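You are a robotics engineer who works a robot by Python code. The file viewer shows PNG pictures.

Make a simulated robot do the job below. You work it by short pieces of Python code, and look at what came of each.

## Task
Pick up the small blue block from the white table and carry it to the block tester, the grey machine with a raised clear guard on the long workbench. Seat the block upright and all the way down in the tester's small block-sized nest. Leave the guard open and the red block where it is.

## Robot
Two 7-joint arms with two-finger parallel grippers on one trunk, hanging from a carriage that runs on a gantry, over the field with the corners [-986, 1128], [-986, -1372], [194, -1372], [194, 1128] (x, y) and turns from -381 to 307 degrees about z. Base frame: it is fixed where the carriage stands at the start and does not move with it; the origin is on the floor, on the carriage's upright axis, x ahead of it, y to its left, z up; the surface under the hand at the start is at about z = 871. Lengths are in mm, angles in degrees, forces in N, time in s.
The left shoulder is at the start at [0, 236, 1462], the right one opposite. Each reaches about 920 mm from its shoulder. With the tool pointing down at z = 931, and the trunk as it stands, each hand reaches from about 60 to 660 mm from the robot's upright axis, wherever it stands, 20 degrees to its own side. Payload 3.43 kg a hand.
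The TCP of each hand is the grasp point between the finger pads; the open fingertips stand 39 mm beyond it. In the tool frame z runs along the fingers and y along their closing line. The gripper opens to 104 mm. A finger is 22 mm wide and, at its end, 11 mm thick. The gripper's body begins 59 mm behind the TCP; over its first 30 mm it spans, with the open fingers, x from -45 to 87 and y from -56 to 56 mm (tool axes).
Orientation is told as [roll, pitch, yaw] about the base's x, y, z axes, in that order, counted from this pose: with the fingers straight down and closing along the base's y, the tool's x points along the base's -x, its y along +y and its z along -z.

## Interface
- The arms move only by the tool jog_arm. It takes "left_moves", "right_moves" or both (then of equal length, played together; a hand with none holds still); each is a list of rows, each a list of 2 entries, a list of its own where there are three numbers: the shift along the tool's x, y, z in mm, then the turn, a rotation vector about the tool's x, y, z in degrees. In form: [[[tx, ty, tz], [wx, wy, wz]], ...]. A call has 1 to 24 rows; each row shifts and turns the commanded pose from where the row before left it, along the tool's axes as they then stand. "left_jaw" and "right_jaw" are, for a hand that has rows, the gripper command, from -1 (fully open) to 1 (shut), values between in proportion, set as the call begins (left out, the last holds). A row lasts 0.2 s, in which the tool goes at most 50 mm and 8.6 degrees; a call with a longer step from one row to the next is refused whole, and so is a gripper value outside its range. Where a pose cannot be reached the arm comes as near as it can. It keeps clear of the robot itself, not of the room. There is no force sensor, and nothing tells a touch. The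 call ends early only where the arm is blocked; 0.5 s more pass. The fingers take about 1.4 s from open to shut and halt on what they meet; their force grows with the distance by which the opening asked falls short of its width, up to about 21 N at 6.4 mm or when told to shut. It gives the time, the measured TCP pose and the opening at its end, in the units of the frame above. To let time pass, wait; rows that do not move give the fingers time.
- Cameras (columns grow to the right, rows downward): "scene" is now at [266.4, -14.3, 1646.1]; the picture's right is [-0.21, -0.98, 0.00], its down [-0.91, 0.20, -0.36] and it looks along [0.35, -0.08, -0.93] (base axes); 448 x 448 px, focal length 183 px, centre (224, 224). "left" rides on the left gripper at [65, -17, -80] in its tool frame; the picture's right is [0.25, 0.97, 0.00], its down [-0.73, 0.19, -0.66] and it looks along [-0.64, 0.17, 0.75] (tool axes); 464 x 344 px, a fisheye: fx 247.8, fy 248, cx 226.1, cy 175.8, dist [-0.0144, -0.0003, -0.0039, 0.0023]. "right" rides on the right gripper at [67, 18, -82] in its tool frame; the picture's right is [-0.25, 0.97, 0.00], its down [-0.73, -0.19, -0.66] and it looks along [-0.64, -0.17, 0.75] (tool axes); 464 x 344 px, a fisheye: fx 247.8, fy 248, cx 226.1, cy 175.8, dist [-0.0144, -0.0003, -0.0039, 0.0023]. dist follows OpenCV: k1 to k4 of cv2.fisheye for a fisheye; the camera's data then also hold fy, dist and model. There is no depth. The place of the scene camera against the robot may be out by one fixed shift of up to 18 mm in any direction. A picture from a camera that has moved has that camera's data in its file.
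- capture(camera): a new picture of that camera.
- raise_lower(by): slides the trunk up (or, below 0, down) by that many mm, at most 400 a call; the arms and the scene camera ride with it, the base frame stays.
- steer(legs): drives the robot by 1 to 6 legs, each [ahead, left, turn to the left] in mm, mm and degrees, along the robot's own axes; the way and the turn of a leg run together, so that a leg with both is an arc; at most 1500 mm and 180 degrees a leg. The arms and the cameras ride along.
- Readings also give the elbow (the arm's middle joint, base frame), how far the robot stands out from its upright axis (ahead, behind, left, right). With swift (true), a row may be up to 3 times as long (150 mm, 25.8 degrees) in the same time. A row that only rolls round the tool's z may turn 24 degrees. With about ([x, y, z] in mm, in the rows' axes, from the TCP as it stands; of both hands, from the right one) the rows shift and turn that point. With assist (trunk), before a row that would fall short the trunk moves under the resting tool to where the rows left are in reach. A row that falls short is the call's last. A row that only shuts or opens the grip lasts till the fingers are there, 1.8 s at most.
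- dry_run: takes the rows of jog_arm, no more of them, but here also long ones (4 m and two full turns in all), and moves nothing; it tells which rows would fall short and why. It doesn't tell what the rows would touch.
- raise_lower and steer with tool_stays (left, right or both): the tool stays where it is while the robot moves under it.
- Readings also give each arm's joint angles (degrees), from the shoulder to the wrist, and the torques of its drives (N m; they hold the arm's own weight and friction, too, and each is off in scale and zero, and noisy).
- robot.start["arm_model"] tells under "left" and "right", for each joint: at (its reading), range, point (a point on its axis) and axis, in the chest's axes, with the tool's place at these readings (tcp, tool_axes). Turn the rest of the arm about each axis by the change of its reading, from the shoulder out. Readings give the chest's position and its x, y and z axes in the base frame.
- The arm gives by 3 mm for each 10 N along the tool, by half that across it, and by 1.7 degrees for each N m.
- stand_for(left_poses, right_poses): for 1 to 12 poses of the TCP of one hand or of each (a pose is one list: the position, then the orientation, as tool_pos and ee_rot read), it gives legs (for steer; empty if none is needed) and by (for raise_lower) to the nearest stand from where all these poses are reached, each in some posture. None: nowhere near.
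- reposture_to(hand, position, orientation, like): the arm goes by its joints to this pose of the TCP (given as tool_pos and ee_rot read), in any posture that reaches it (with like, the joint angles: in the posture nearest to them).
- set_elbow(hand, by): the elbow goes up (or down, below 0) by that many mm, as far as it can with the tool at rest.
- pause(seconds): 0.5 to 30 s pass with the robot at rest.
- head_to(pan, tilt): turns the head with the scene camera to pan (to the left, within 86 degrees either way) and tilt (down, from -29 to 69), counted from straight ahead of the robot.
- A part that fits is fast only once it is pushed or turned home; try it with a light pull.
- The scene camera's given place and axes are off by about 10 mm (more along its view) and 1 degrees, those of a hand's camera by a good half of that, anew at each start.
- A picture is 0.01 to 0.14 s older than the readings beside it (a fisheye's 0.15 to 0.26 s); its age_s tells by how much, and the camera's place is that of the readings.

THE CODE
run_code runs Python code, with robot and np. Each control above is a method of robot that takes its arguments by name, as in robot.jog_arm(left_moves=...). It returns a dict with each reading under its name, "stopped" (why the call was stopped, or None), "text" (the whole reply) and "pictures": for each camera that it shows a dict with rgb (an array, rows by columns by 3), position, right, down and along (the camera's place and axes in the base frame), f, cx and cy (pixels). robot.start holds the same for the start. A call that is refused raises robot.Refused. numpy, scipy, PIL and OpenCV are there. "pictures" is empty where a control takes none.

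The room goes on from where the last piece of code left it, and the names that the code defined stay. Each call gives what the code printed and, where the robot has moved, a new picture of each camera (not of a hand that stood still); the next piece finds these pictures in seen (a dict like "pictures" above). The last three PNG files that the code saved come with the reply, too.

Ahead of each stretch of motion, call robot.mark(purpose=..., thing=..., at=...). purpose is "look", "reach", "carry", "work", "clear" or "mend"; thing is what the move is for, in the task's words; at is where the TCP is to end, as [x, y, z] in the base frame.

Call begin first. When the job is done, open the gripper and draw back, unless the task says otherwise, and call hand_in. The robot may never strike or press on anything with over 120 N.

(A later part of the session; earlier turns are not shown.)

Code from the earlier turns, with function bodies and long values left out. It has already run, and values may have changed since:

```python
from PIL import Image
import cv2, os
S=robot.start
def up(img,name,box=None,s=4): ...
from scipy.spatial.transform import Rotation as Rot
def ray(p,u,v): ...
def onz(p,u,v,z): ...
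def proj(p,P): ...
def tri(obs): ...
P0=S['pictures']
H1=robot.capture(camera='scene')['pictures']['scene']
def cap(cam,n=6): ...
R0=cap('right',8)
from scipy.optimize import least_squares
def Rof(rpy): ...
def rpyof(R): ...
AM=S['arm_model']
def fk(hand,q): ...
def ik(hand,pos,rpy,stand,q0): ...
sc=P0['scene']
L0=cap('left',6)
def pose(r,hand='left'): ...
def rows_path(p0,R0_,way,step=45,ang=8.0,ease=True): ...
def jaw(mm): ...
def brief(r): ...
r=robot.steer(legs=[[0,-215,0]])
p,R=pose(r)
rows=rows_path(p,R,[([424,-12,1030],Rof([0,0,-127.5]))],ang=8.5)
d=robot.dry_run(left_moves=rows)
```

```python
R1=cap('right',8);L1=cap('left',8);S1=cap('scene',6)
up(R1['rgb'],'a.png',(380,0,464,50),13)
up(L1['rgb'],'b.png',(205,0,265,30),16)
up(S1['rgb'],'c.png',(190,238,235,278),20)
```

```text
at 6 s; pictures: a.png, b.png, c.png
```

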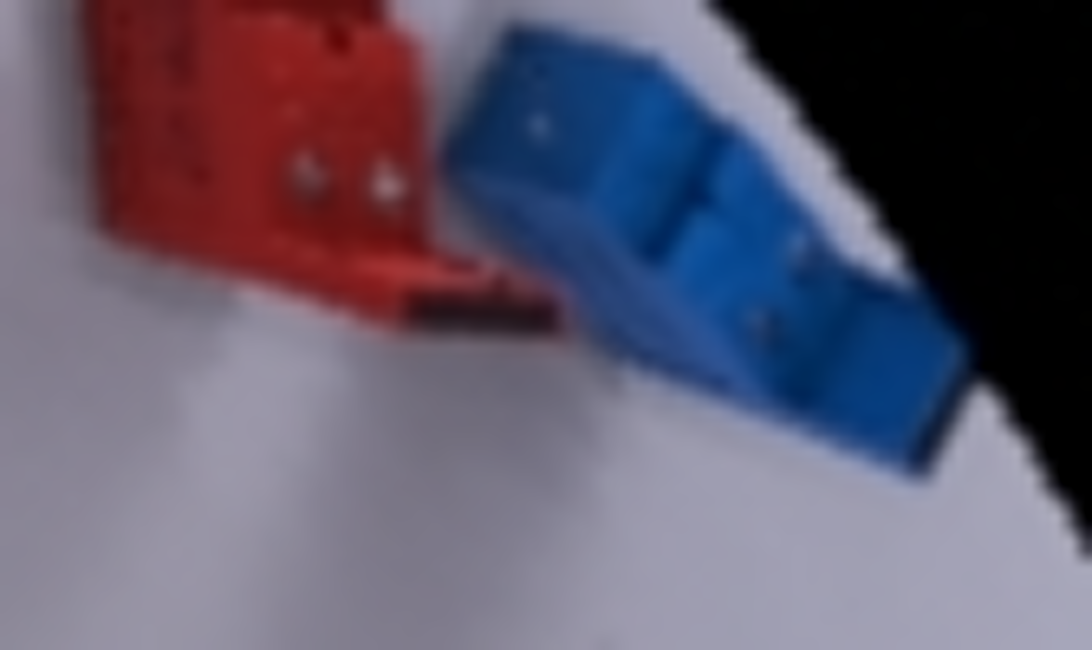

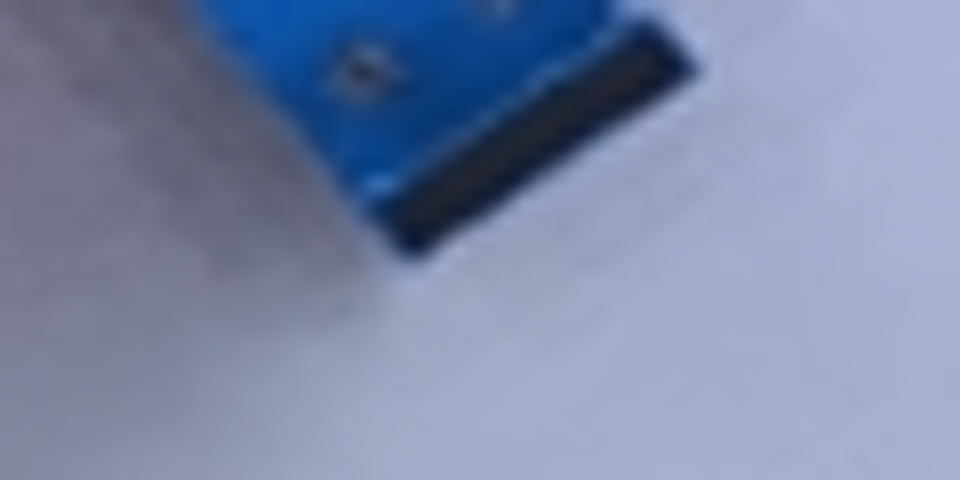

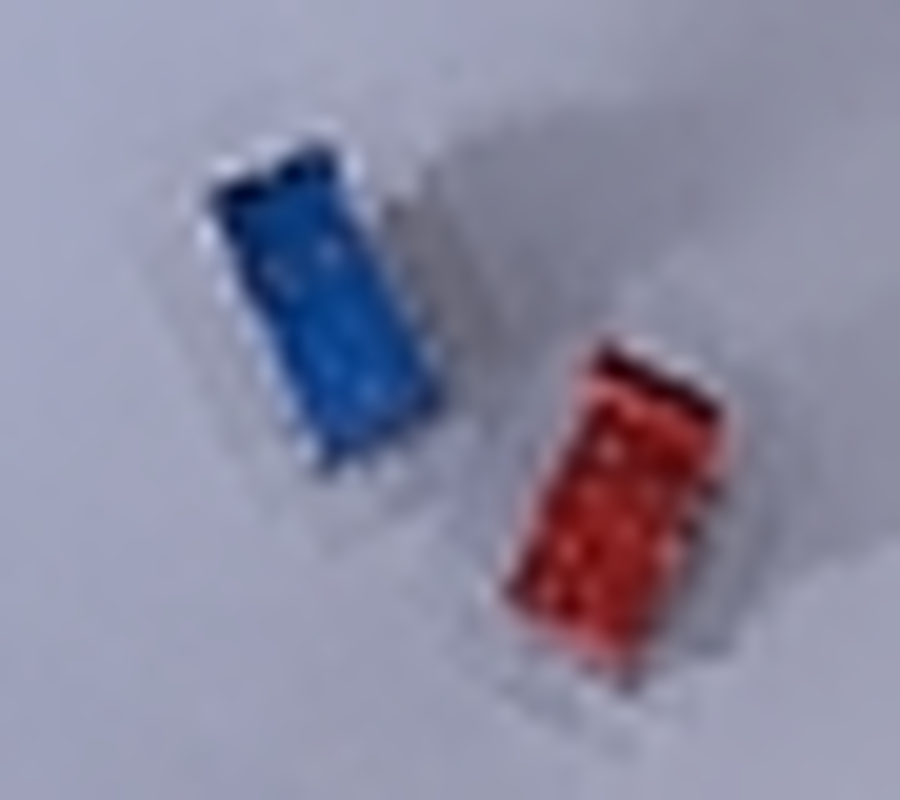

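```python
def px(box,s,x,y): return (box[0]+(x+.5)/s-.5, box[1]+(y+.5)/s-.5)
A=lambda x,y:(R0,)+px((295,0),16,x,y)
B=lambda x,y:(R1,)+px((380,0),13,x,y)
C=lambda x,y:(L1,)+px((205,0),16,x,y)
for n,o in dict(bot_a=[A(235,15),B(512,22)],bot_b=[A(115,235),B(440,165)],low_a=[A(345,18),B(655,58)],low_b=[A(215,270),B(575,200)],
  step_a=[A(490,100),B(738,132)],step_b=[A(350,340),B(660,270)],screw1=[A(643,275),B(798,250)],screw2=[A(577,390),B(765,322)],
  top_c=[A(780,590),B(922,482)],top_d=[A(932,348),B(978,365)],top_cL=[A(780,590),C(412,265)],top_dL=[A(932,348),C(702,68)],screw2L=[A(577,390),C(365,70)]).items():
    print(n,*tri(o))
print(onz(*B(620,365),871),onz(*B(440,165),871),onz(*B(512,22),871))
print('scratch',tri([(R0,231.5,72.5),(R1,357,51)]))
```

```text
bot_a [401.31 -25.39 871.12] [array([-0.2, -0.8]), array([0.1, 0.7])]
bot_b [422.53 -40.71 870.45] [array([-0.1, -0.3]), array([0. , 0.3])]
low_a [401.3  -24.85 900.72] [array([-0.1, -0.4]), array([0. , 0.3])]
low_b [422.87 -40.23 899.2 ] [array([-0.2, -0.7]), array([0.1, 0.6])]
step_a [409.31 -15.2  907.13] [array([-0.1, -0.4]), array([0. , 0.3])]
step_b [429.8  -31.49 906.97] [array([-0.1, -0.5]), array([0. , 0.4])]
screw1 [425.34  -3.5  907.38] [array([-0.2, -0.9]), array([0.1, 0.7])]
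screw2 [435.56 -11.66 908.37] [array([-0.2, -0.8]), array([0.1, 0.6])]
top_c [450.    -5.6  934.25] [array([-0.1, -0.6]), array([0. , 0.5])]
top_d [432.86  15.23 925.98] [array([0.1, 0.6]), array([-0.1, -0.5])]
top_cL [454.58 -14.72 948.99] [array([-1.4,  5.4]), array([ 4.3, -5.2])]
top_dL [435.28  -0.02 950.25] [array([-1.6,  5.6]), array([ 4.7, -5.3])]
screw2L [441.59 -20.85 924.42] [array([-1.3,  5.5]), array([ 4.3, -5.2])]
[449.14  -6.12 871.  ] [421.96 -41.23 871.  ] [400.06 -25.37 871.  ]
scratch (array([ 494.59, -164.98,  865.68]), [array([-0.3, -1. ]), array([0.2, 0.9])])
at 6 s; pictures: none, as the robot has not moved
```

```python
rL1=r
p,R=pose(r)
rows=rows_path(p,R,[([425,-16,1010],Rof([0,0,-127.5]))],ang=8.5)
r=robot.jog_arm(left_moves=rows,left_jaw=jaw(60))
brief(r); rL2=r
L2=cap('left',8)
up(L2['rgb'],'a.png',None,2.5)
up(L2['rgb'],'b.png',(170,20,290,140),9)
```

```text
stopped None
t 9.4
left_tool_pos [425.0, -16.9, 1009.3]
left_ee_rot [0.0, -0.1, -127.4]
left_finger_gap 59.6
left_joint angles [-5.4, -18.6, 43.5, 76.4, 135.0, 126.7, 13.2]
left_joint torques [2.01, 11.09, 13.98, 10.76, -0.06, -0.04, 0.12]
right_tool_pos [448.2, -375.3, 1164.2]
robot x, y, heading [-0.3, -209.9, -0.0]
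chest position [-0.2, -212.5, 1470.1]
head pan, tilt [25.0, 66.0]
at 9 s; pictures: scene, left, a.png, b.png
```

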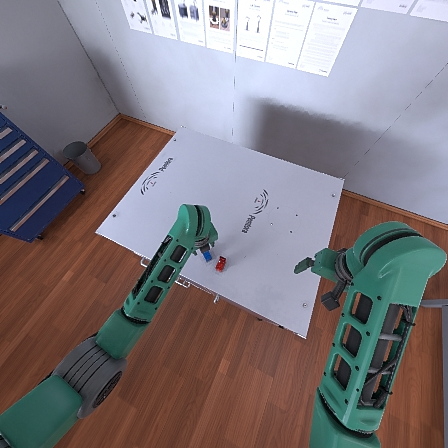

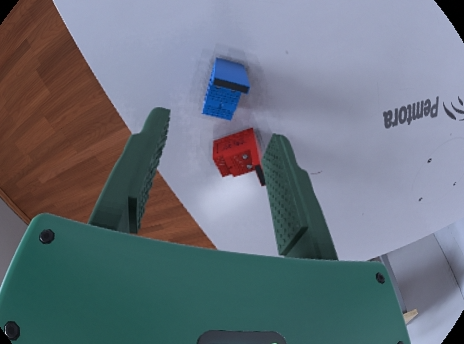

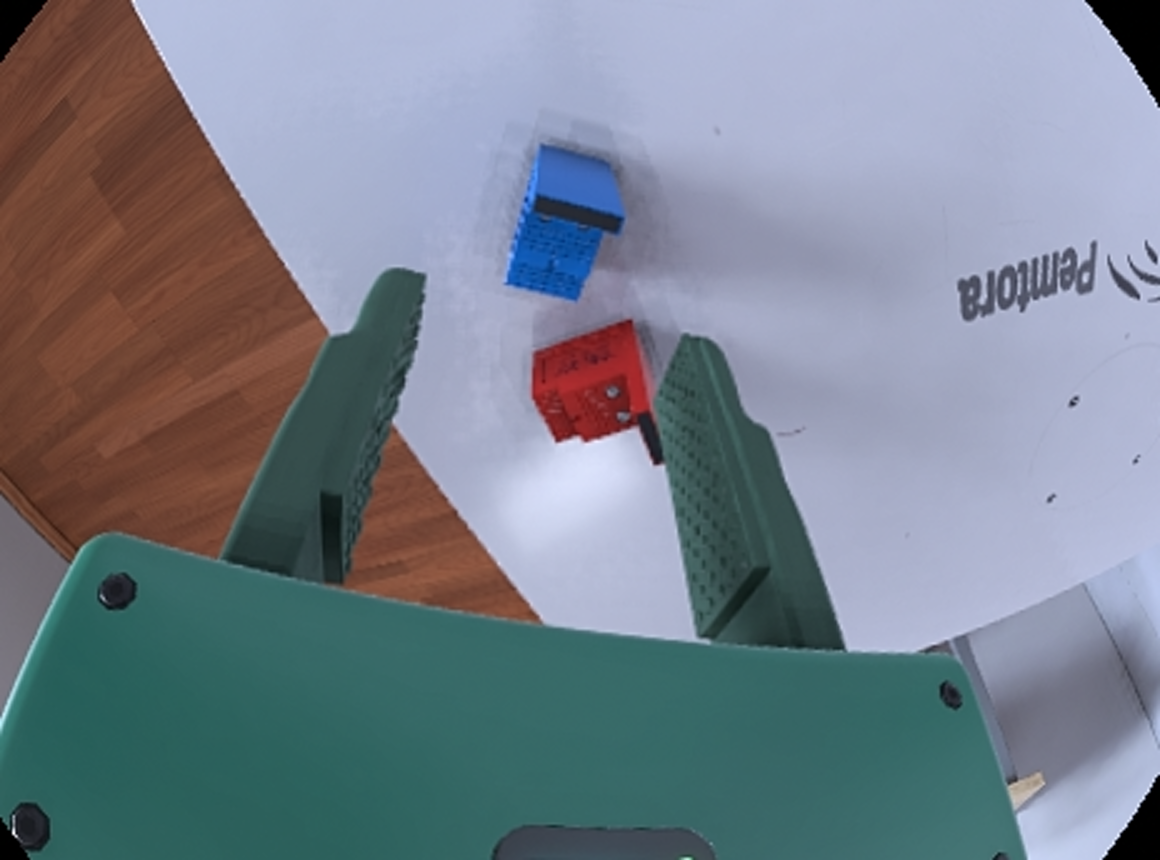

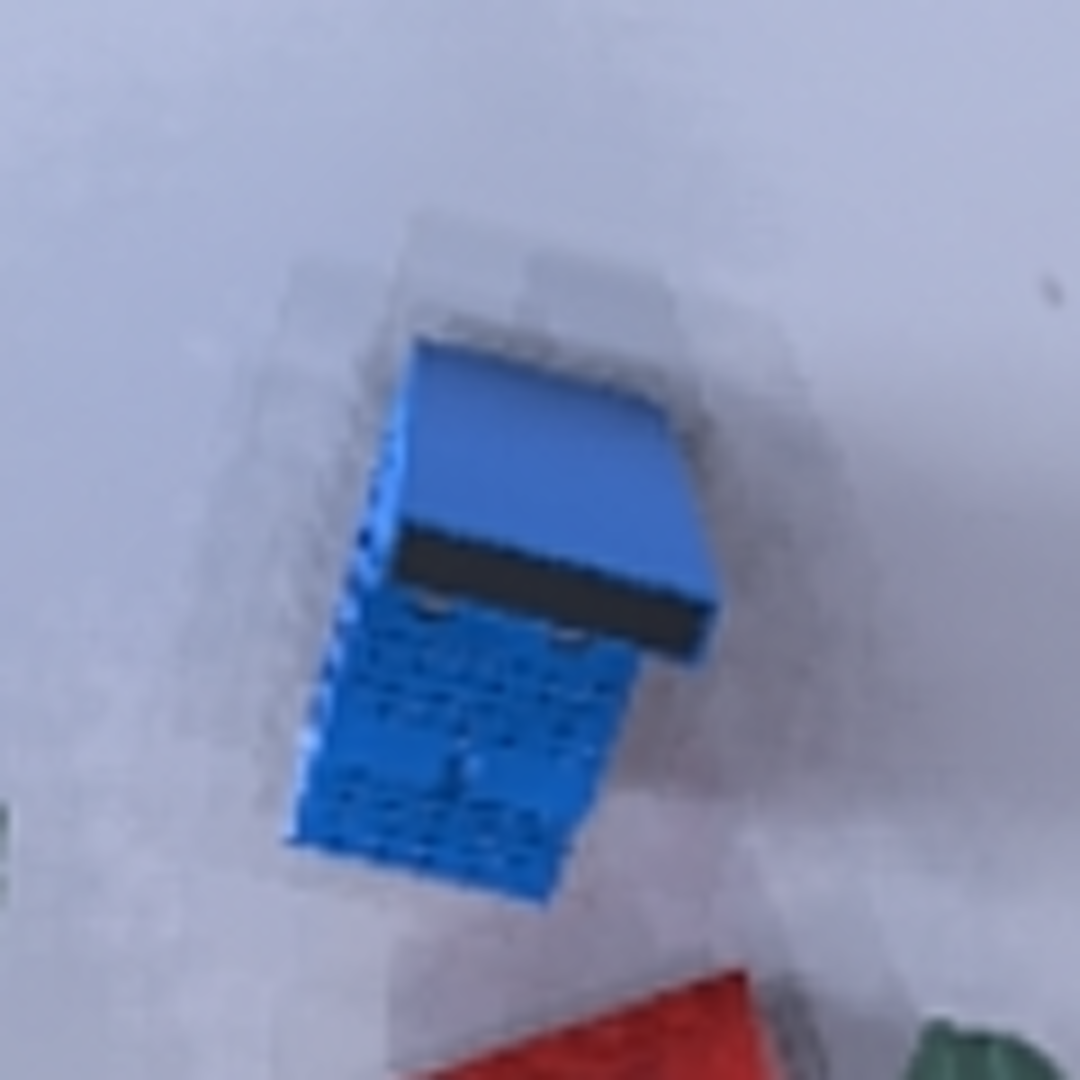

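```python
def ortho(p,x0,x1,y0,y1,z,s):
    # picture: up = +x, left = +y
    xs=np.arange(x1,x0,-1/s); ys=np.arange(y1,y0,-1/s)
    X,Y=np.meshgrid(xs,ys,indexing='ij')
    uv=proj(p,np.stack([X.ravel(),Y.ravel(),np.full(X.size,z)],1)).astype(np.float32)
    return cv2.remap(p['rgb'],uv[:,0].reshape(X.shape),uv[:,1].reshape(X.shape),cv2.INTER_CUBIC)
ims=[ortho(p,350,900,-320,180,871,0.9) for p in (L0,L1,L2,R0,R1)]
ims.append(ims[0]*0)
Image.fromarray(np.vstack([np.hstack(ims[:3]),np.hstack(ims[3:])])).save('a.png')
for p,rr in ((L0,S),(L1,rL1),(L2,rL2)):
    t,Rt=pose(rr); print(Rt.T@(p['position']-t), (Rt.T@np.array([p['right'],p['down'],p['along']]).T).T.round(4).tolist())
```

```text
[ 65.11 -17.71 -80.49] [[0.2538, 0.9673, -0.0001], [-0.7282, 0.1909, -0.6582], [-0.6367, 0.1671, 0.7529]]
[ 66.21 -18.92 -79.48] [[0.2551, 0.967, -0.0006], [-0.7286, 0.1919, -0.6575], [-0.6356, 0.1682, 0.7535]]
[ 63.15 -16.67 -80.01] [[0.2555, 0.9668, 0.0023], [-0.7289, 0.1942, -0.6565], [-0.6352, 0.1662, 0.7542]]
at 9 s; pictures: a.png
```

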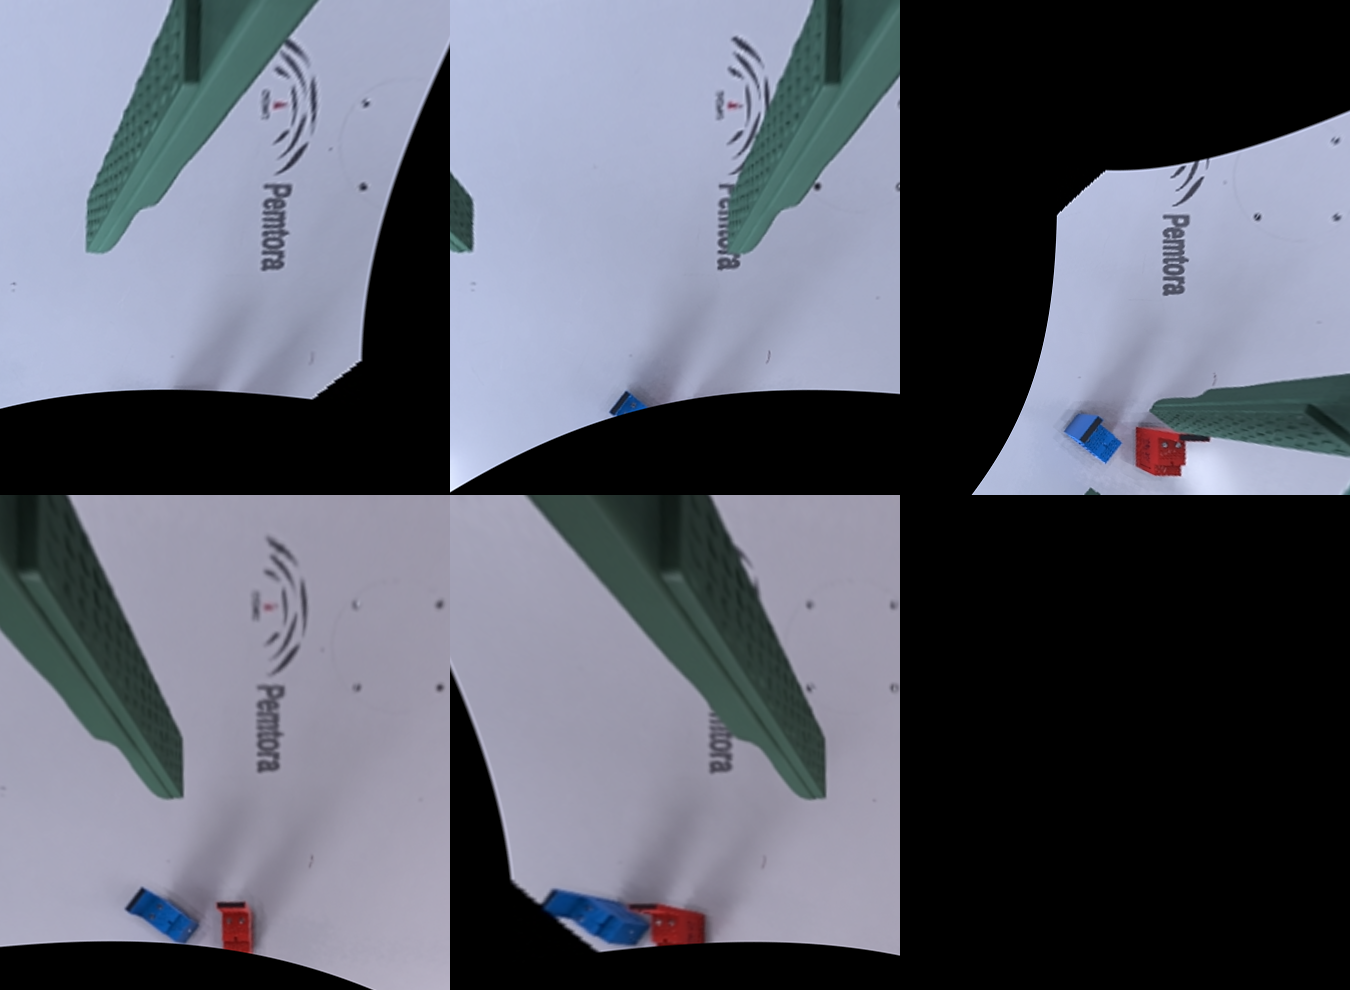

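```python
for p in (L0,L1,L2,R0,R1): print(p['position'])
V=dict(L0=L0,L1=L1,L2=L2,R0=R0,R1=R1)
org=dict(L0=(0,0),L1=(450,0),L2=(900,0),R0=(0,495),R1=(450,495))
def fromortho(n,x,y):
    ox,oy=org[n]; return proj(V[n],[900-(y-oy)/0.9,180-(x-ox)/0.9,871])[0]
def centroid(p,uv,rad=4,bright=False):
    g=p['rgb'].astype(float).mean(2); u,v=uv
    for it in range(3):
        iu,iv=int(round(u)),int(round(v)); w=g[max(iv-rad,0):iv+rad+1,max(iu-rad,0):iu+rad+1]
        bg=np.median(np.r_[w[0],w[-1],w[:,0],w[:,-1]]); d=np.abs(bg-w) if bright else bg-w
        d=np.clip(d-0.3*d.max(),0,None); yy,xx=np.mgrid[:w.shape[0],:w.shape[1]]
        u=max(iu-rad,0)+(d*xx).sum()/d.sum(); v=max(iv-rad,0)+(d*yy).sum()/d.sum()
    return np.array([u,v])
F={'spot':dict(L0=(173,356),L1=(628,356),L2=(1078,380),R0=(168,860)),
   'scr':dict(L0=(311,358),L1=(768,357),L2=(1215,379),R0=(311,861),R1=(764,862)),
   'h1':dict(L0=(363,187),L1=(817,186),L2=(1258,217),R0=(356,688),R1=(810,688)),
   'h2':dict(L0=(366,103),R0=(356,604),R1=(810,605)),
   'h3':dict(L1=(899,187),L2=(1337,217),R0=(440,688),R1=(894,688)),
   'h4':dict(L1=(900,103),L2=(1336,141),R0=(440,604),R1=(893,605)),
   's2':dict(L1=(878,298),L2=(1318,323),R0=(421,800),R1=(874,800)),
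   'sp3':dict(L0=(13,286),L1=(473,286),R0=(3,789)),
}
OBS=[]
for f,d in F.items():
    for n,xy in d.items():
        uv0=fromortho(n,*xy); uv=centroid(V[n],uv0,rad=6 if f=='scr' else 3 if f in('spot','s2') else 4)
        OBS.append((f,n,uv)); print(f,n,uv0,uv)
```

```text
[ 444.7  186.3 1228.3]
[ 444.5  -26.9 1228.1]
[ 450.2   43.5 1089.2]
[ 380.2 -143.6 1246.1]
[ 380.3 -357.5 1247.4]
spot L0 [87.19 22.43] [86.99 21.67]
spot L1 [221.28  40.4 ] [219.08  40.17]
spot L2 [282.5   51.95] [286.5   52.03]
spot R0 [328.57  55.24] [327.66  54.54]
scr L0 [18.25 23.85] [21.48 25.06]
scr L1 [117.14  23.42] [116.75  24.3 ]
scr L2 [316.08 173.18] [315.71 173.04]
scr R0 [230.73  71.86] [231.02  72.24]
scr R1 [356.51  51.5 ] [357.21  51.99]
h1 L0 [  8.48 113.28] [  8.53 113.46]
h1 L1 [ 85.1  126.01] [ 85.23 126.  ]
h1 L2 [428.81 160.81] [428.91 160.32]
h1 R0 [229.76 170.5 ] [229.14 170.87]
h1 R1 [332.73 150.41] [340.43 147.4 ]
h2 L0 [ 16.11 147.99] [ 16.17 147.87]
h2 R0 [239.94 201.72] [240.7  201.22]
h2 R1 [331.57 183.63] [332.01 183.68]
h3 L1 [ 47.08 119.23] [ 46.74 119.23]
h3 L2 [419.96 199.15] [419.87 198.96]
h3 R0 [185.65 179.36] [186.09 179.6 ]
h3 R1 [287.84 159.16] [288.37 159.44]
h4 L1 [ 53.52 156.59] [ 52.69 156.05]
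h4 L2 [453.73 183.87] [454.01 183.48]
h4 R0 [200.18 208.62] [200.47 208.52]
h4 R1 [291.97 191.71] [292.08 191.68]
s2 L1 [51.41 59.12] [51.81 59.48]
s2 L2 [361.77 213.59] [362.42 213.53]
s2 R0 [172.51 125.95] [173.12 126.29]
s2 R1 [292.33  99.11] [292.43  99.14]
sp3 L0 [189.73  84.15] [189.12  85.76]
sp3 L1 [310.33 116.14] [309.96 116.94]
sp3 R0 [413.32  88.59] [413.43  89.3 ]
at 9 s; pictures: none, as the robot has not moved
```

```python
OBS=[o for o in OBS if (o[0],o[1]) not in (('scr','L0'),('h1','R1'))]
OBS.append(('scr','L0',np.array([18.4,24.0])))
def mosaic(items,name):
    ims=[cv2.resize(p['rgb'][b[1]:b[3],b[0]:b[2]],None,fx=s,fy=s,interpolation=cv2.INTER_CUBIC) for p,b,s in items]
    h=max(i.shape[0] for i in ims); Image.fromarray(np.hstack([np.pad(i,((0,h-i.shape[0]),(0,0),(0,0))) for i in ims])).save(name)
mosaic([(L2,(135,95,185,145),12),(L2,(255,125,305,175),12)],'a.png')
mosaic([(L1,(100,85,150,135),12),(L1,(280,125,330,175),12)],'b.png')
```

```text
at 9 s; pictures: a.png, b.png
```

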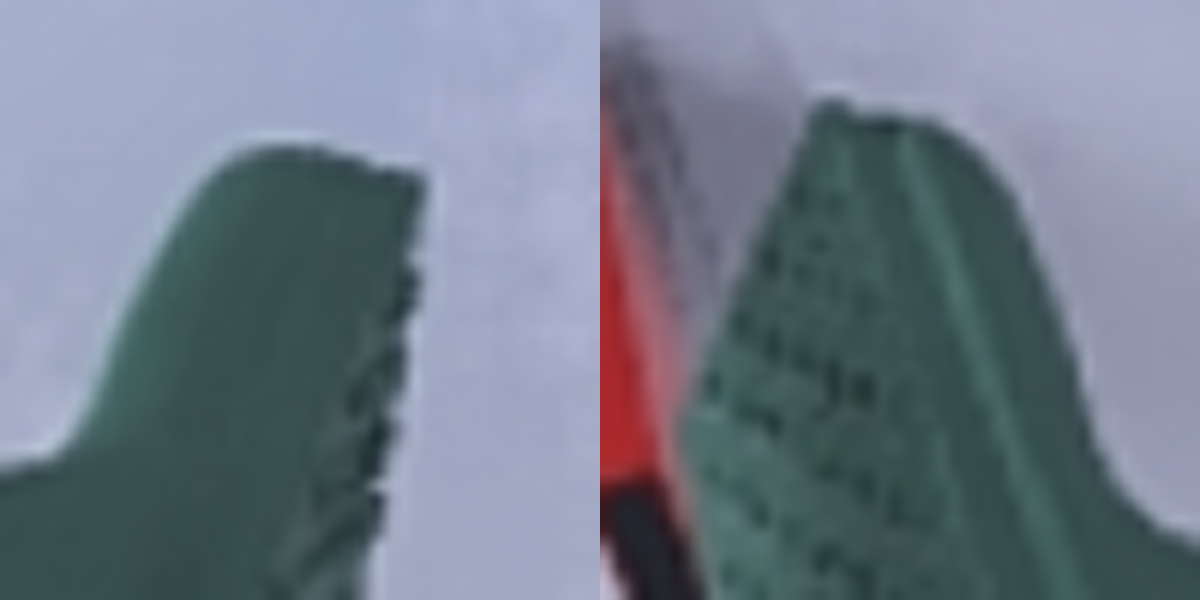

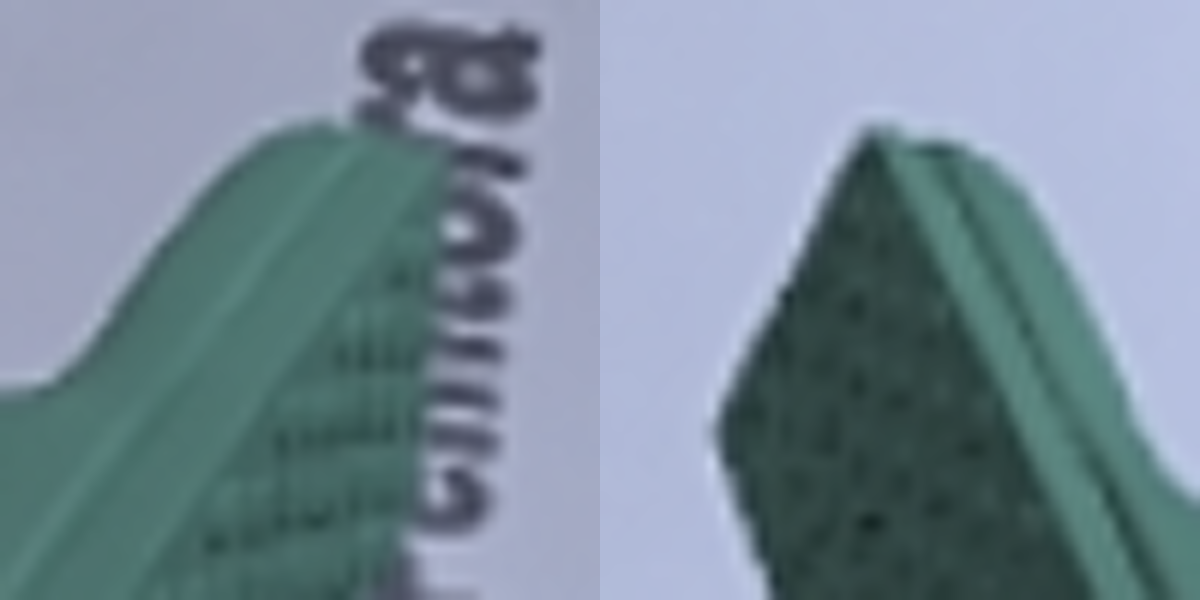

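```python
def camR(p): 
    M=np.array([p['right'],p['down'],p['along']]).T; u,s,vt=np.linalg.svd(M); return u@vt
# nominal left mount
ms=[];rs=[]
for p,rr in ((L0,S),(L1,rL1),(L2,rL2)):
    t,Rt=pose(rr); ms.append(Rt.T@(p['position']-t)); rs.append(Rt.T@camR(p))
MT=np.array([65,-17.4,-80.]); MR=Rot.from_matrix(np.array(rs)).mean().as_matrix()
def adj(p,d,e=np.zeros(6)):
    Rc=camR(p); q=dict(p); q['position']=p['position']+Rc@d[:3]+e[:3]
    Rn=Rot.from_rotvec(np.radians(e[3:])).as_matrix()@Rc@Rot.from_rotvec(np.radians(d[3:])).as_matrix()
    q['right'],q['down'],q['along']=Rn.T; return q
def toolcam(d):
    q=dict(L2); q['position']=MT; q['right'],q['down'],q['along']=MR.T; return adj(q,d)
FING=[(px((135,95),12,428,177),1,-30),(px((255,125),12,220,100),1,30),(px((255,125),12,80,420),-1,30),
      (px((100,85),12,450,148),1,-52),(px((280,125),12,273,125),1,52),(px((280,125),12,115,430),-1,52)]
D=lambda x,y:px((170,20),9,x,y)
# block frame: u toward the tab, v to its left, h up
BO=[('R0',A(235,15)[1:],(-1,1,'0')),('R0',A(115,235)[1:],(-1,-1,'0')),('R1',B(512,22)[1:],(-1,1,'0')),('R1',B(440,165)[1:],(-1,-1,'0')),('R1',B(620,365)[1:],(1,-1,'0')),
    ('R0',A(345,18)[1:],(-1,1,'l')),('R1',B(655,58)[1:],(-1,1,'l')),('R1',B(575,200)[1:],(-1,-1,'l')),
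    ('R0',A(780,590)[1:],(1,-1,'t')),('R0',A(932,348)[1:],(1,1,'t')),('R1',B(922,482)[1:],(1,-1,'t')),
    ('L1',C(412,265)[1:],(1,-1,'t')),('L1',C(702,68)[1:],(1,1,'t')),
    ('L2',D(417,338),(1,1,'0')),('L2',D(662,405),(1,-1,'0')),('L2',D(400,516),(1,1,'t')),('L2',D(720,603),(1,-1,'t')),
    ('L2',D(285,842),(-1,1,'l')),('L2',D(548,908),(-1,-1,'l'))]
fn=list(F); vn=list(V)
def unpack(x):
    return dict(dl=x[0:6],dr=x[6:12],e=x[12:42].reshape(5,6),zt=x[42],blk=x[43:50],fw=x[50],fz=x[51],pts=x[52:].reshape(-1,2))
def bpt(b,zt,c):
    cx,cy,yaw,Lb,Wb,hl,ht=b; a=np.radians(yaw); u=np.array([np.cos(a),np.sin(a)]); v=np.array([-u[1],u[0]])
    return np.r_[np.array([cx,cy])+u*c[0]*Lb/2+v*c[1]*Wb/2, zt+{'0':0,'l':hl,'t':ht}[c[2]]]
def res(x):
    U=unpack(x); cams={n:adj(V[n],U['dl'] if n[0]=='L' else U['dr'],U['e'][i]) for i,n in enumerate(vn)}
    o=[]
    for f,n,uv in OBS: o+=list((proj(cams[n],np.r_[U['pts'][fn.index(f)],U['zt']])[0]-uv)/0.4)
    for n,uv,c in BO: o+=list((proj(cams[n],bpt(U['blk'],U['zt'],c))[0]-uv)/0.5)
    tc=toolcam(U['dl'])
    for uv,sx,y in FING: o+=list((proj(tc,[sx*U['fw'],y,U['fz']])[0]-uv)/0.7)
    o+=list(U['dl']/[5,5,5,.7,.7,.7])+list(U['dr']/[5,5,5,.7,.7,.7])+list((U['e']/[.6,.6,.6,.08,.08,.08]).ravel())+[(U['zt']-871)/2,(U['fw']-10.5)/1.5,(U['fz']-38.5)/1.0]
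    return np.array(o)
x0=np.r_[np.zeros(42),871,[425,-15,52,45,26,29,63],10.5,38.5,np.array([[onz(V[n],*uv,871)[:2] for ff,n,uv in OBS if ff==f][0] for f in fn]).ravel()]
sol=least_squares(res,x0,loss='soft_l1'); U=unpack(sol.x)
for k,v in U.items(): print(k,v)
rr=res(sol.x); print(np.round(rr[:2*len(OBS)]*.4,1)); print(np.round(rr[2*len(OBS):2*len(OBS)+2*len(BO)]*.5,1)); print(np.round(rr[2*len(OBS)+2*len(BO):][:12]*.7,1))
sd=np.sqrt(np.diag(np.linalg.inv(sol.jac.T@sol.jac))); print(sd[:6],sd[42:52])
DL=U['dl'].copy(); print(toolcam(DL)['position'])
```

```text
dl [  2.46   1.16 -14.46   0.66   0.81   0.18]
dr [-5.26 -1.7  -1.03 -0.23 -0.62  0.08]
e [[ 0.02 -0.2   0.02 -0.04  0.01  0.02]
 [-0.03  0.33  0.42  0.03 -0.01 -0.03]
 [ 0.05 -0.05 -0.22  0.   -0.02  0.02]
 [-0.04 -0.33  0.04 -0.03 -0.   -0.02]
 [-0.    0.27 -0.04  0.02  0.    0.01]]
zt 867.2009583532249
blk [425.31 -22.85  51.73  46.08  26.58  31.9   63.92]
fw 10.44053292591228
fz 38.20533991155889
pts [[ 493.01  -15.74]
 [ 492.54 -174.71]
 [ 687.24 -227.83]
 [ 780.13 -227.45]
 [ 686.89 -321.62]
 [ 780.21 -322.04]
 [ 560.84 -298.64]
 [ 575.61  168.39]]
[ 0.2  0.3  0.1 -0.  -0.1  1.   0.3  0.3  0.1 -0.7  0.7 -0.5 -0.   0.
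 -0.1 -0.2 -0.1  0.  -0.2 -0.1  0.   0.1  0.5  0.   0.2 -0.  -0.6  0.2
  0.3 -0.1  0.   0.2  0.  -0.1 -0.1 -0.  -0.  -0.2  0.1  0.2 -0.2  0.
 -0.  -0.2 -0.   0.2 -0.2 -0.1  0.1  0.1  0.   0.   0.2 -0.  -0.1 -0.3
  0.1  0.6  0.  -0.  -0.7 -0. ]
[ 0.  -0.4 -0.4 -0.1 -0.3  0.2 -0.6 -0.4  0.   0.2  0.1  0.2  0.2 -0.
  0.3  0.1 -0.   0.2 -0.3 -0.3 -0.1  0.4 -0.1 -0.   0.1  0.3  0.1 -0.
  0.  -0.1 -0.4  0.  -0.   0.1  0.5  0.  -0.3 -0.4]
[ 2.7 -3.  -1.7 -3.9 -1.5 -3.8 -0.3  2.8  0.3  2.7  0.7  2.4]
[0.48 1.34 1.14 0.2  0.17 0.17] [2.05 0.63 0.76 0.45 0.48 0.36 0.95 0.99 0.79 1.03]
[ 73.98 -17.21 -91.65]
at 9 s; pictures: none, as the robot has not moved
```

```python
def res2(x):
    U=unpack(x[:-2]); o=res(x[:-2]); k=2*len(OBS)+2*len(BO); tc=toolcam(U['dl'])
    for i,(uv,sx,y) in enumerate(FING[:3]): o[k+2*i:k+2*i+2]=(proj(tc,[sx*U['fw']+x[-2],y,U['fz']+x[-1]])[0]-uv)/0.7
    o[-3]=(U['zt']-871)/3
    return np.r_[o,x[-2]/0.5,x[-1]/10]
sol2=least_squares(res2,np.r_[sol.x,0,0],loss='soft_l1'); U=unpack(sol2.x[:-2])
for k in ('dl','dr','zt','blk','fw','fz'): print(k,U[k])
print(sol2.x[-2:],sol.cost,sol2.cost)
rr=res2(sol2.x); print(np.round(rr[2*len(OBS)+2*len(BO):][:12]*.7,1))
sd=np.sqrt(np.diag(np.linalg.inv(sol2.jac.T@sol2.jac))); print(sd[:6],sd[42:52])
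DL=U['dl'].copy(); print(toolcam(DL)['position'])
mosaic([(L1,(20,80,160,250),4),(L2,(70,80,210,250),4)],'a.png')
mosaic([(L1,(260,120,400,290),4),(L2,(240,120,380,290),4)],'b.png')
```

```text
dl [  2.61   3.19 -14.78   0.82   0.82   0.16]
dr [-5.74 -0.45 -1.6  -0.19 -0.6   0.05]
zt 867.9969288054301
blk [425.41 -23.27  51.74  46.07  26.6   32.25  64.52]
fw 10.377264896904421
fz 38.510399558501476
[ 0.11 -7.78] 48.94725466079569 22.34539962227587
[ 0.5 -0.1 -0.1 -0.2 -0.3  0.5  0.1  0.3 -0.3  0.2  0.2 -0.2]
[0.41 0.85 1.   0.17 0.15 0.14] [1.82 0.65 0.72 0.43 0.48 0.36 0.95 0.95 0.27 0.96]
[ 72.73 -16.74 -93.23]
at 9 s; pictures: a.png, b.png
```

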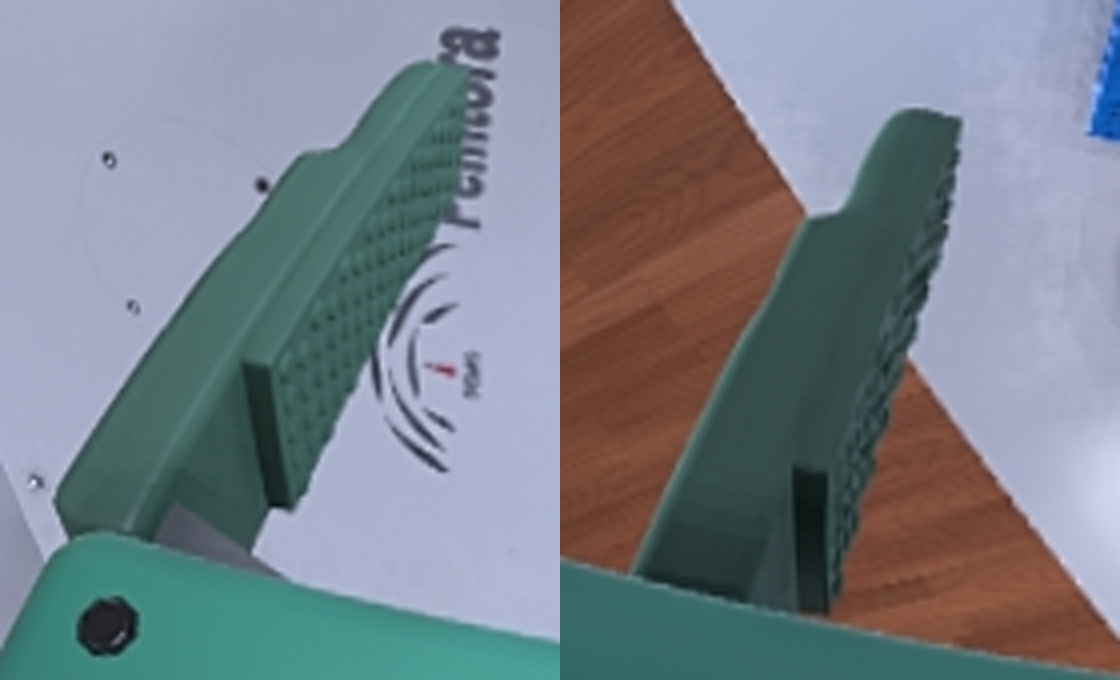

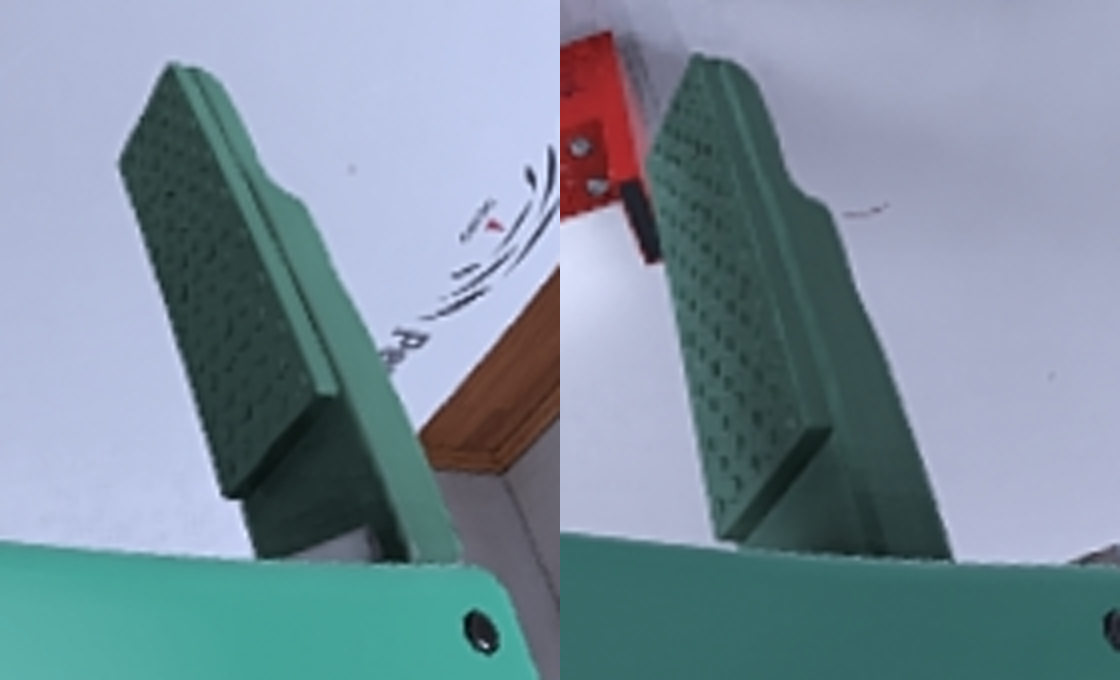

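```python
def toolfrom(p):
    Rt=camR(p)@MR.T; return p['position']-Rt@MT,Rt
BLK=U['blk'].copy(); ZT=U['zt']
p,R=toolfrom(L2); print(p,rpyof(R))
a=np.radians(BLK[2]); G=np.r_[BLK[:2]+2*np.array([np.cos(a),np.sin(a)]),ZT+47]; RG=Rof([0,0,BLK[2]-180])
robot.mark(purpose='reach',thing='blue block',at=G.round(1).tolist())
rows=rows_path(p,R,[(G+[0,0,55],RG,40),(G+[0,0,15],RG,22),(G,RG,10)])
r=robot.jog_arm(left_moves=rows); brief(r); rL3=r
L3=cap('left',6)
def draw(p,segs,name,box=None,s=4,col=(255,255,0)):
    box=box or (0,0,p['rgb'].shape[1],p['rgb'].shape[0])
    im=cv2.resize(p['rgb'][box[1]:box[3],box[0]:box[2]],None,fx=s,fy=s,interpolation=cv2.INTER_CUBIC).copy()
    for a_,b_ in segs:
        uv=proj(p,np.linspace(a_,b_,10)); uv=(uv-box[:2]+.5)*s-.5
        cv2.polylines(im,[np.round(uv*16).astype(np.int32)],False,col,1,cv2.LINE_AA,4)
    Image.fromarray(im).save(name)
def blksegs(b,zt):
    c=lambda *k:bpt(b,zt,k)
    return [(c(1,1,'0'),c(1,-1,'0')),(c(1,1,'t'),c(1,-1,'t')),(c(1,1,'0'),c(1,1,'t')),(c(1,-1,'0'),c(1,-1,'t')),(c(-1,1,'l'),c(-1,-1,'l')),(c(1,1,'0'),c(-1,1,'0'))]
draw(adj(L3,DL),blksegs(BLK,ZT),'a.png',(130,60,330,260),5)
```

```text
[ 424.41  -18.7  1009.24] [  -0.11   -0.06 -127.36]
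stopped None
t 10.8
left_tool_pos [427.0, -20.2, 916.4]
left_ee_rot [0.1, 0.3, -128.2]
left_finger_gap 59.6
left_joint angles [-5.9, -13.3, 32.5, 71.0, 144.5, 109.4, 22.5]
left_joint torques [1.22, 10.73, 13.26, 11.0, -0.03, -0.21, 0.11]
right_tool_pos [448.2, -375.4, 1164.3]
robot x, y, heading [-0.3, -209.9, -0.0]
chest position [0.7, -213.9, 1462.8]
head pan, tilt [25.0, 66.0]
at 11 s; pictures: scene, left, a.png
```

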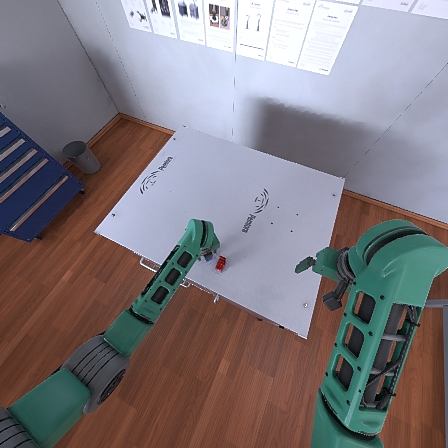

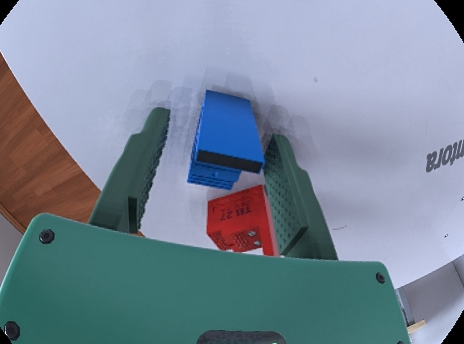

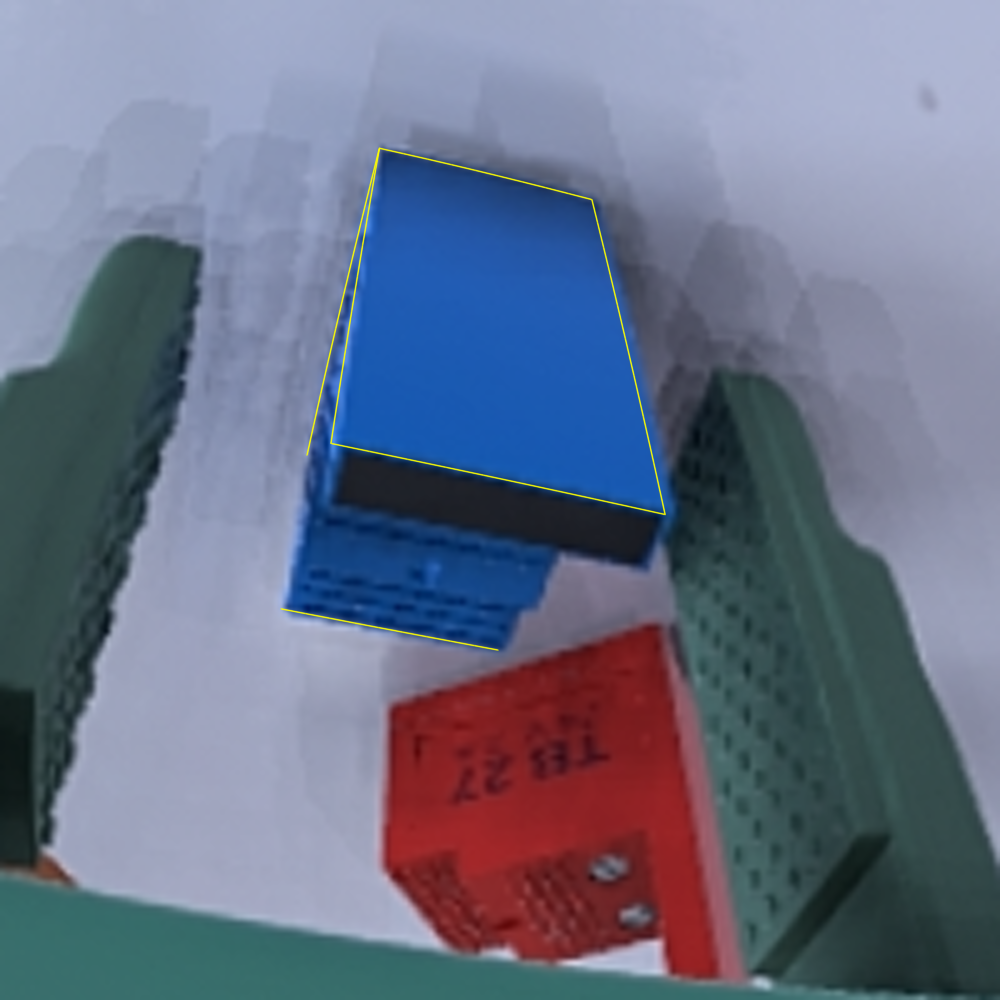

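```python
r=robot.jog_arm(left_moves=[[[0,0,0],[0,0,0]]],left_jaw=1.0); brief(r); rL4=r
L4=cap('left',8)
draw(adj(L4,DL),blksegs(BLK,ZT),'a.png',(130,60,330,260),5)
print(toolfrom(L4)[0],rpyof(toolfrom(L4)[1]))
```

```text
stopped None
t 12.6
left_tool_pos [425.8, -19.5, 914.4]
left_ee_rot [0.1, 0.3, -128.2]
left_finger_gap 26.8
left_joint angles [-5.8, -13.4, 32.5, 71.1, 144.5, 109.3, 22.4]
left_joint torques [1.87, 10.64, 13.52, 11.0, -0.01, -0.22, 0.07]
right_tool_pos [448.1, -375.4, 1164.2]
robot x, y, heading [-0.3, -209.9, -0.0]
chest position [0.6, -213.9, 1462.8]
head pan, tilt [25.0, 66.0]
[426.7  -20.26 914.77] [   0.13    0.41 -128.27]
at 13 s; pictures: scene, left, a.png
```

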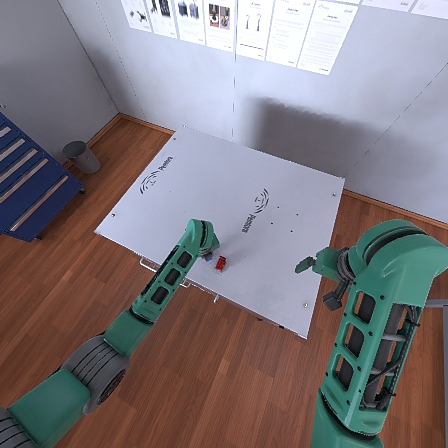

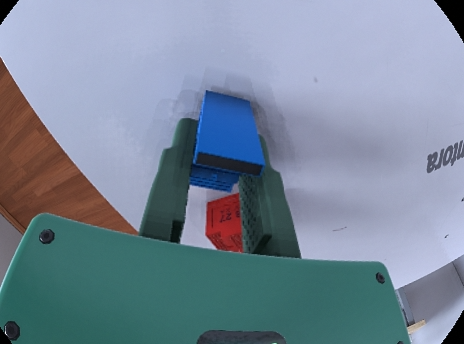

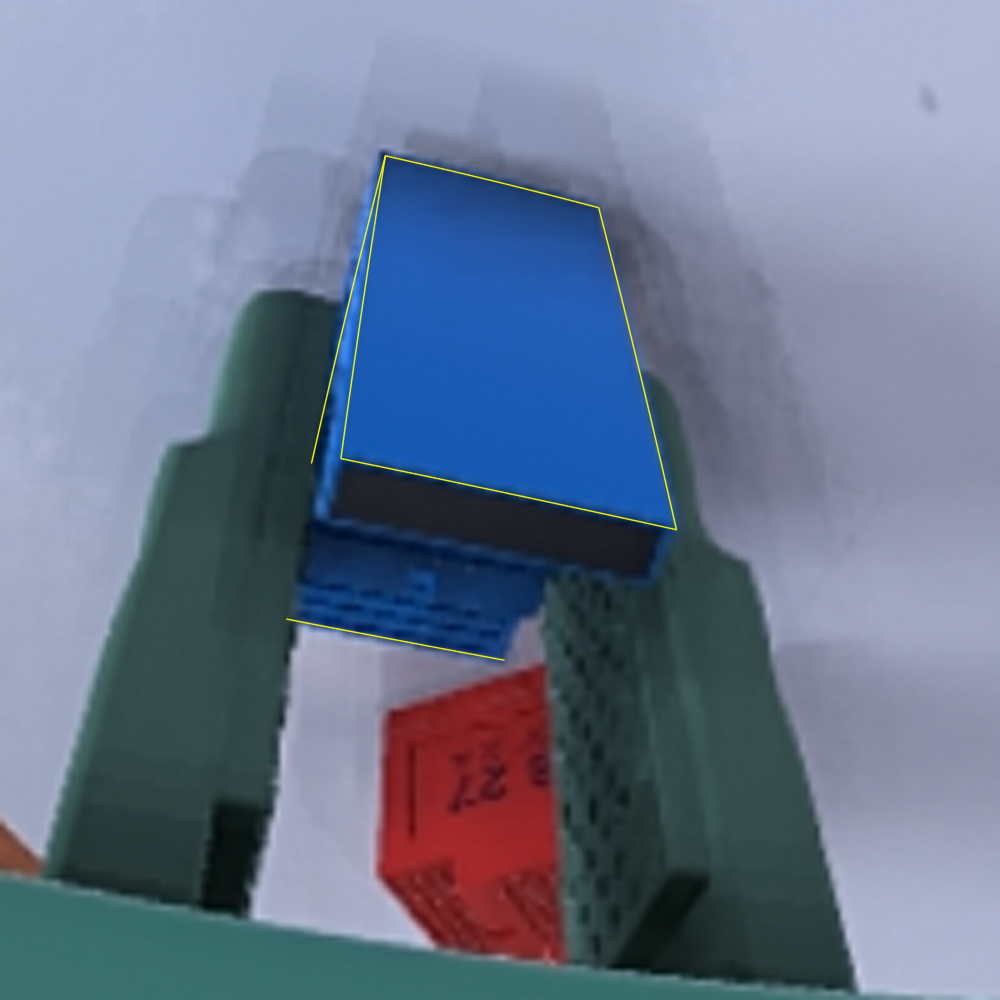

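```python
robot.mark(purpose='carry',thing='blue block',at=[900,-1850,980])
p,R=toolfrom(L4)
rows=rows_path(p,R,[(p+[0,0,20],R,20),(p+[0,0,80],R,30),([430,10,1160],Rof([0,0,-60]),40)],ang=8.5)
print(robot.dry_run(left_moves=rows)['text'])
r=robot.jog_arm(left_moves=rows); brief(r); rL5=r
L5=cap('left',8)
mosaic([(L4,(160,70,290,210),4),(L5,(160,70,290,210),4)],'a.png')
# height of the tall stand on the bench
d=ray(H1,740/2.4,437/2.4); print([H1['position']+d*(y-H1['position'][1])/d[1] for y in (-1870,-2000)])
```

```text
every row is in reach
stopped None
t 15.5
left_tool_pos [431.8, 12.4, 1160.2]
left_ee_rot [-0.4, -0.1, -59.8]
left_finger_gap 26.8
left_joint angles [-1.2, -21.2, 65.3, 73.2, 107.8, 162.1, 49.0]
left_joint torques [0.88, 12.07, 15.0, 9.93, -0.05, -0.08, 0.08]
right_tool_pos [448.1, -375.3, 1164.3]
robot x, y, heading [-0.3, -209.9, -0.0]
chest position [-0.6, -212.5, 1476.2]
head pan, tilt [25.0, 66.0]
[array([ -252.24, -1870.  ,  1204.12]), array([ -287.34, -2000.  ,  1166.48])]
at 16 s; pictures: scene, left, a.png
```

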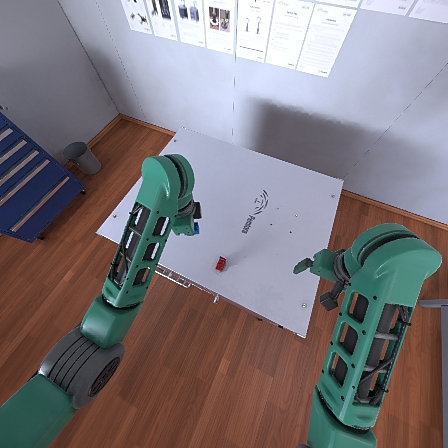

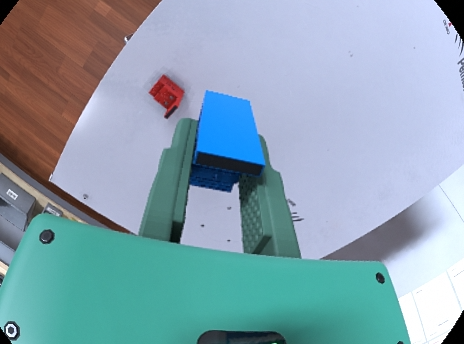

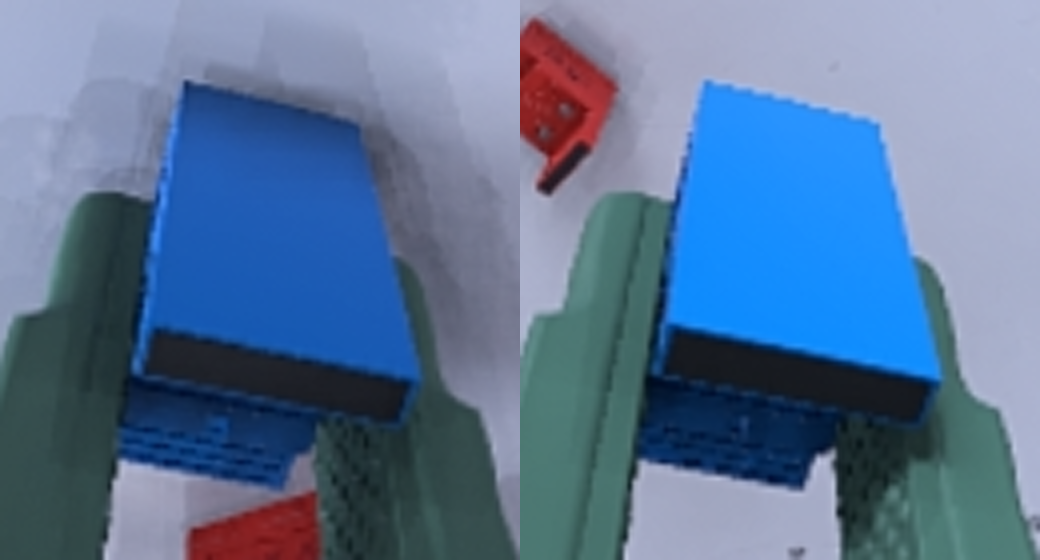

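```python
def arc(dx,dy,h0,th):
    d=np.hypot(dx,dy); t=np.radians(th); L=d*(t/2)/np.sin(t/2) if abs(t)>1e-6 else d
    a=np.arctan2(dy,dx)-np.radians(h0)-t/2
    return [float(L*np.cos(a)),float(L*np.sin(a)),float(th)]
robot.head_to(pan=65,tilt=42)
leg=arc(85,-490,0,-115); print(leg)
r=robot.steer(legs=[leg]); brief(r); print(r['stands out'])
S2=cap('scene',6); up(S2['rgb'],'a.png',None,2.4)
```

```text
[546.0905003055676, -227.97411448549522, -115.0]
stopped None
t 22.3
left_tool_pos [103.7, -1184.1, 1161.1]
left_ee_rot [-0.2, -0.4, -175.1]
left_finger_gap 26.8
left_joint angles [-1.2, -21.2, 64.7, 74.0, 108.3, 161.7, 49.3]
left_joint torques [1.73, 11.44, 15.21, 10.4, 0.02, -0.09, 0.06]
right_tool_pos [-253.9, -1036.1, 1164.8]
robot x, y, heading [81.6, -696.2, -115.4]
chest position [82.7, -698.3, 1476.3]
head pan, tilt [65.0, 42.0]
[509.0, 133.0, 308.0, 317.0]
at 22 s; pictures: scene, right, left, a.png
```

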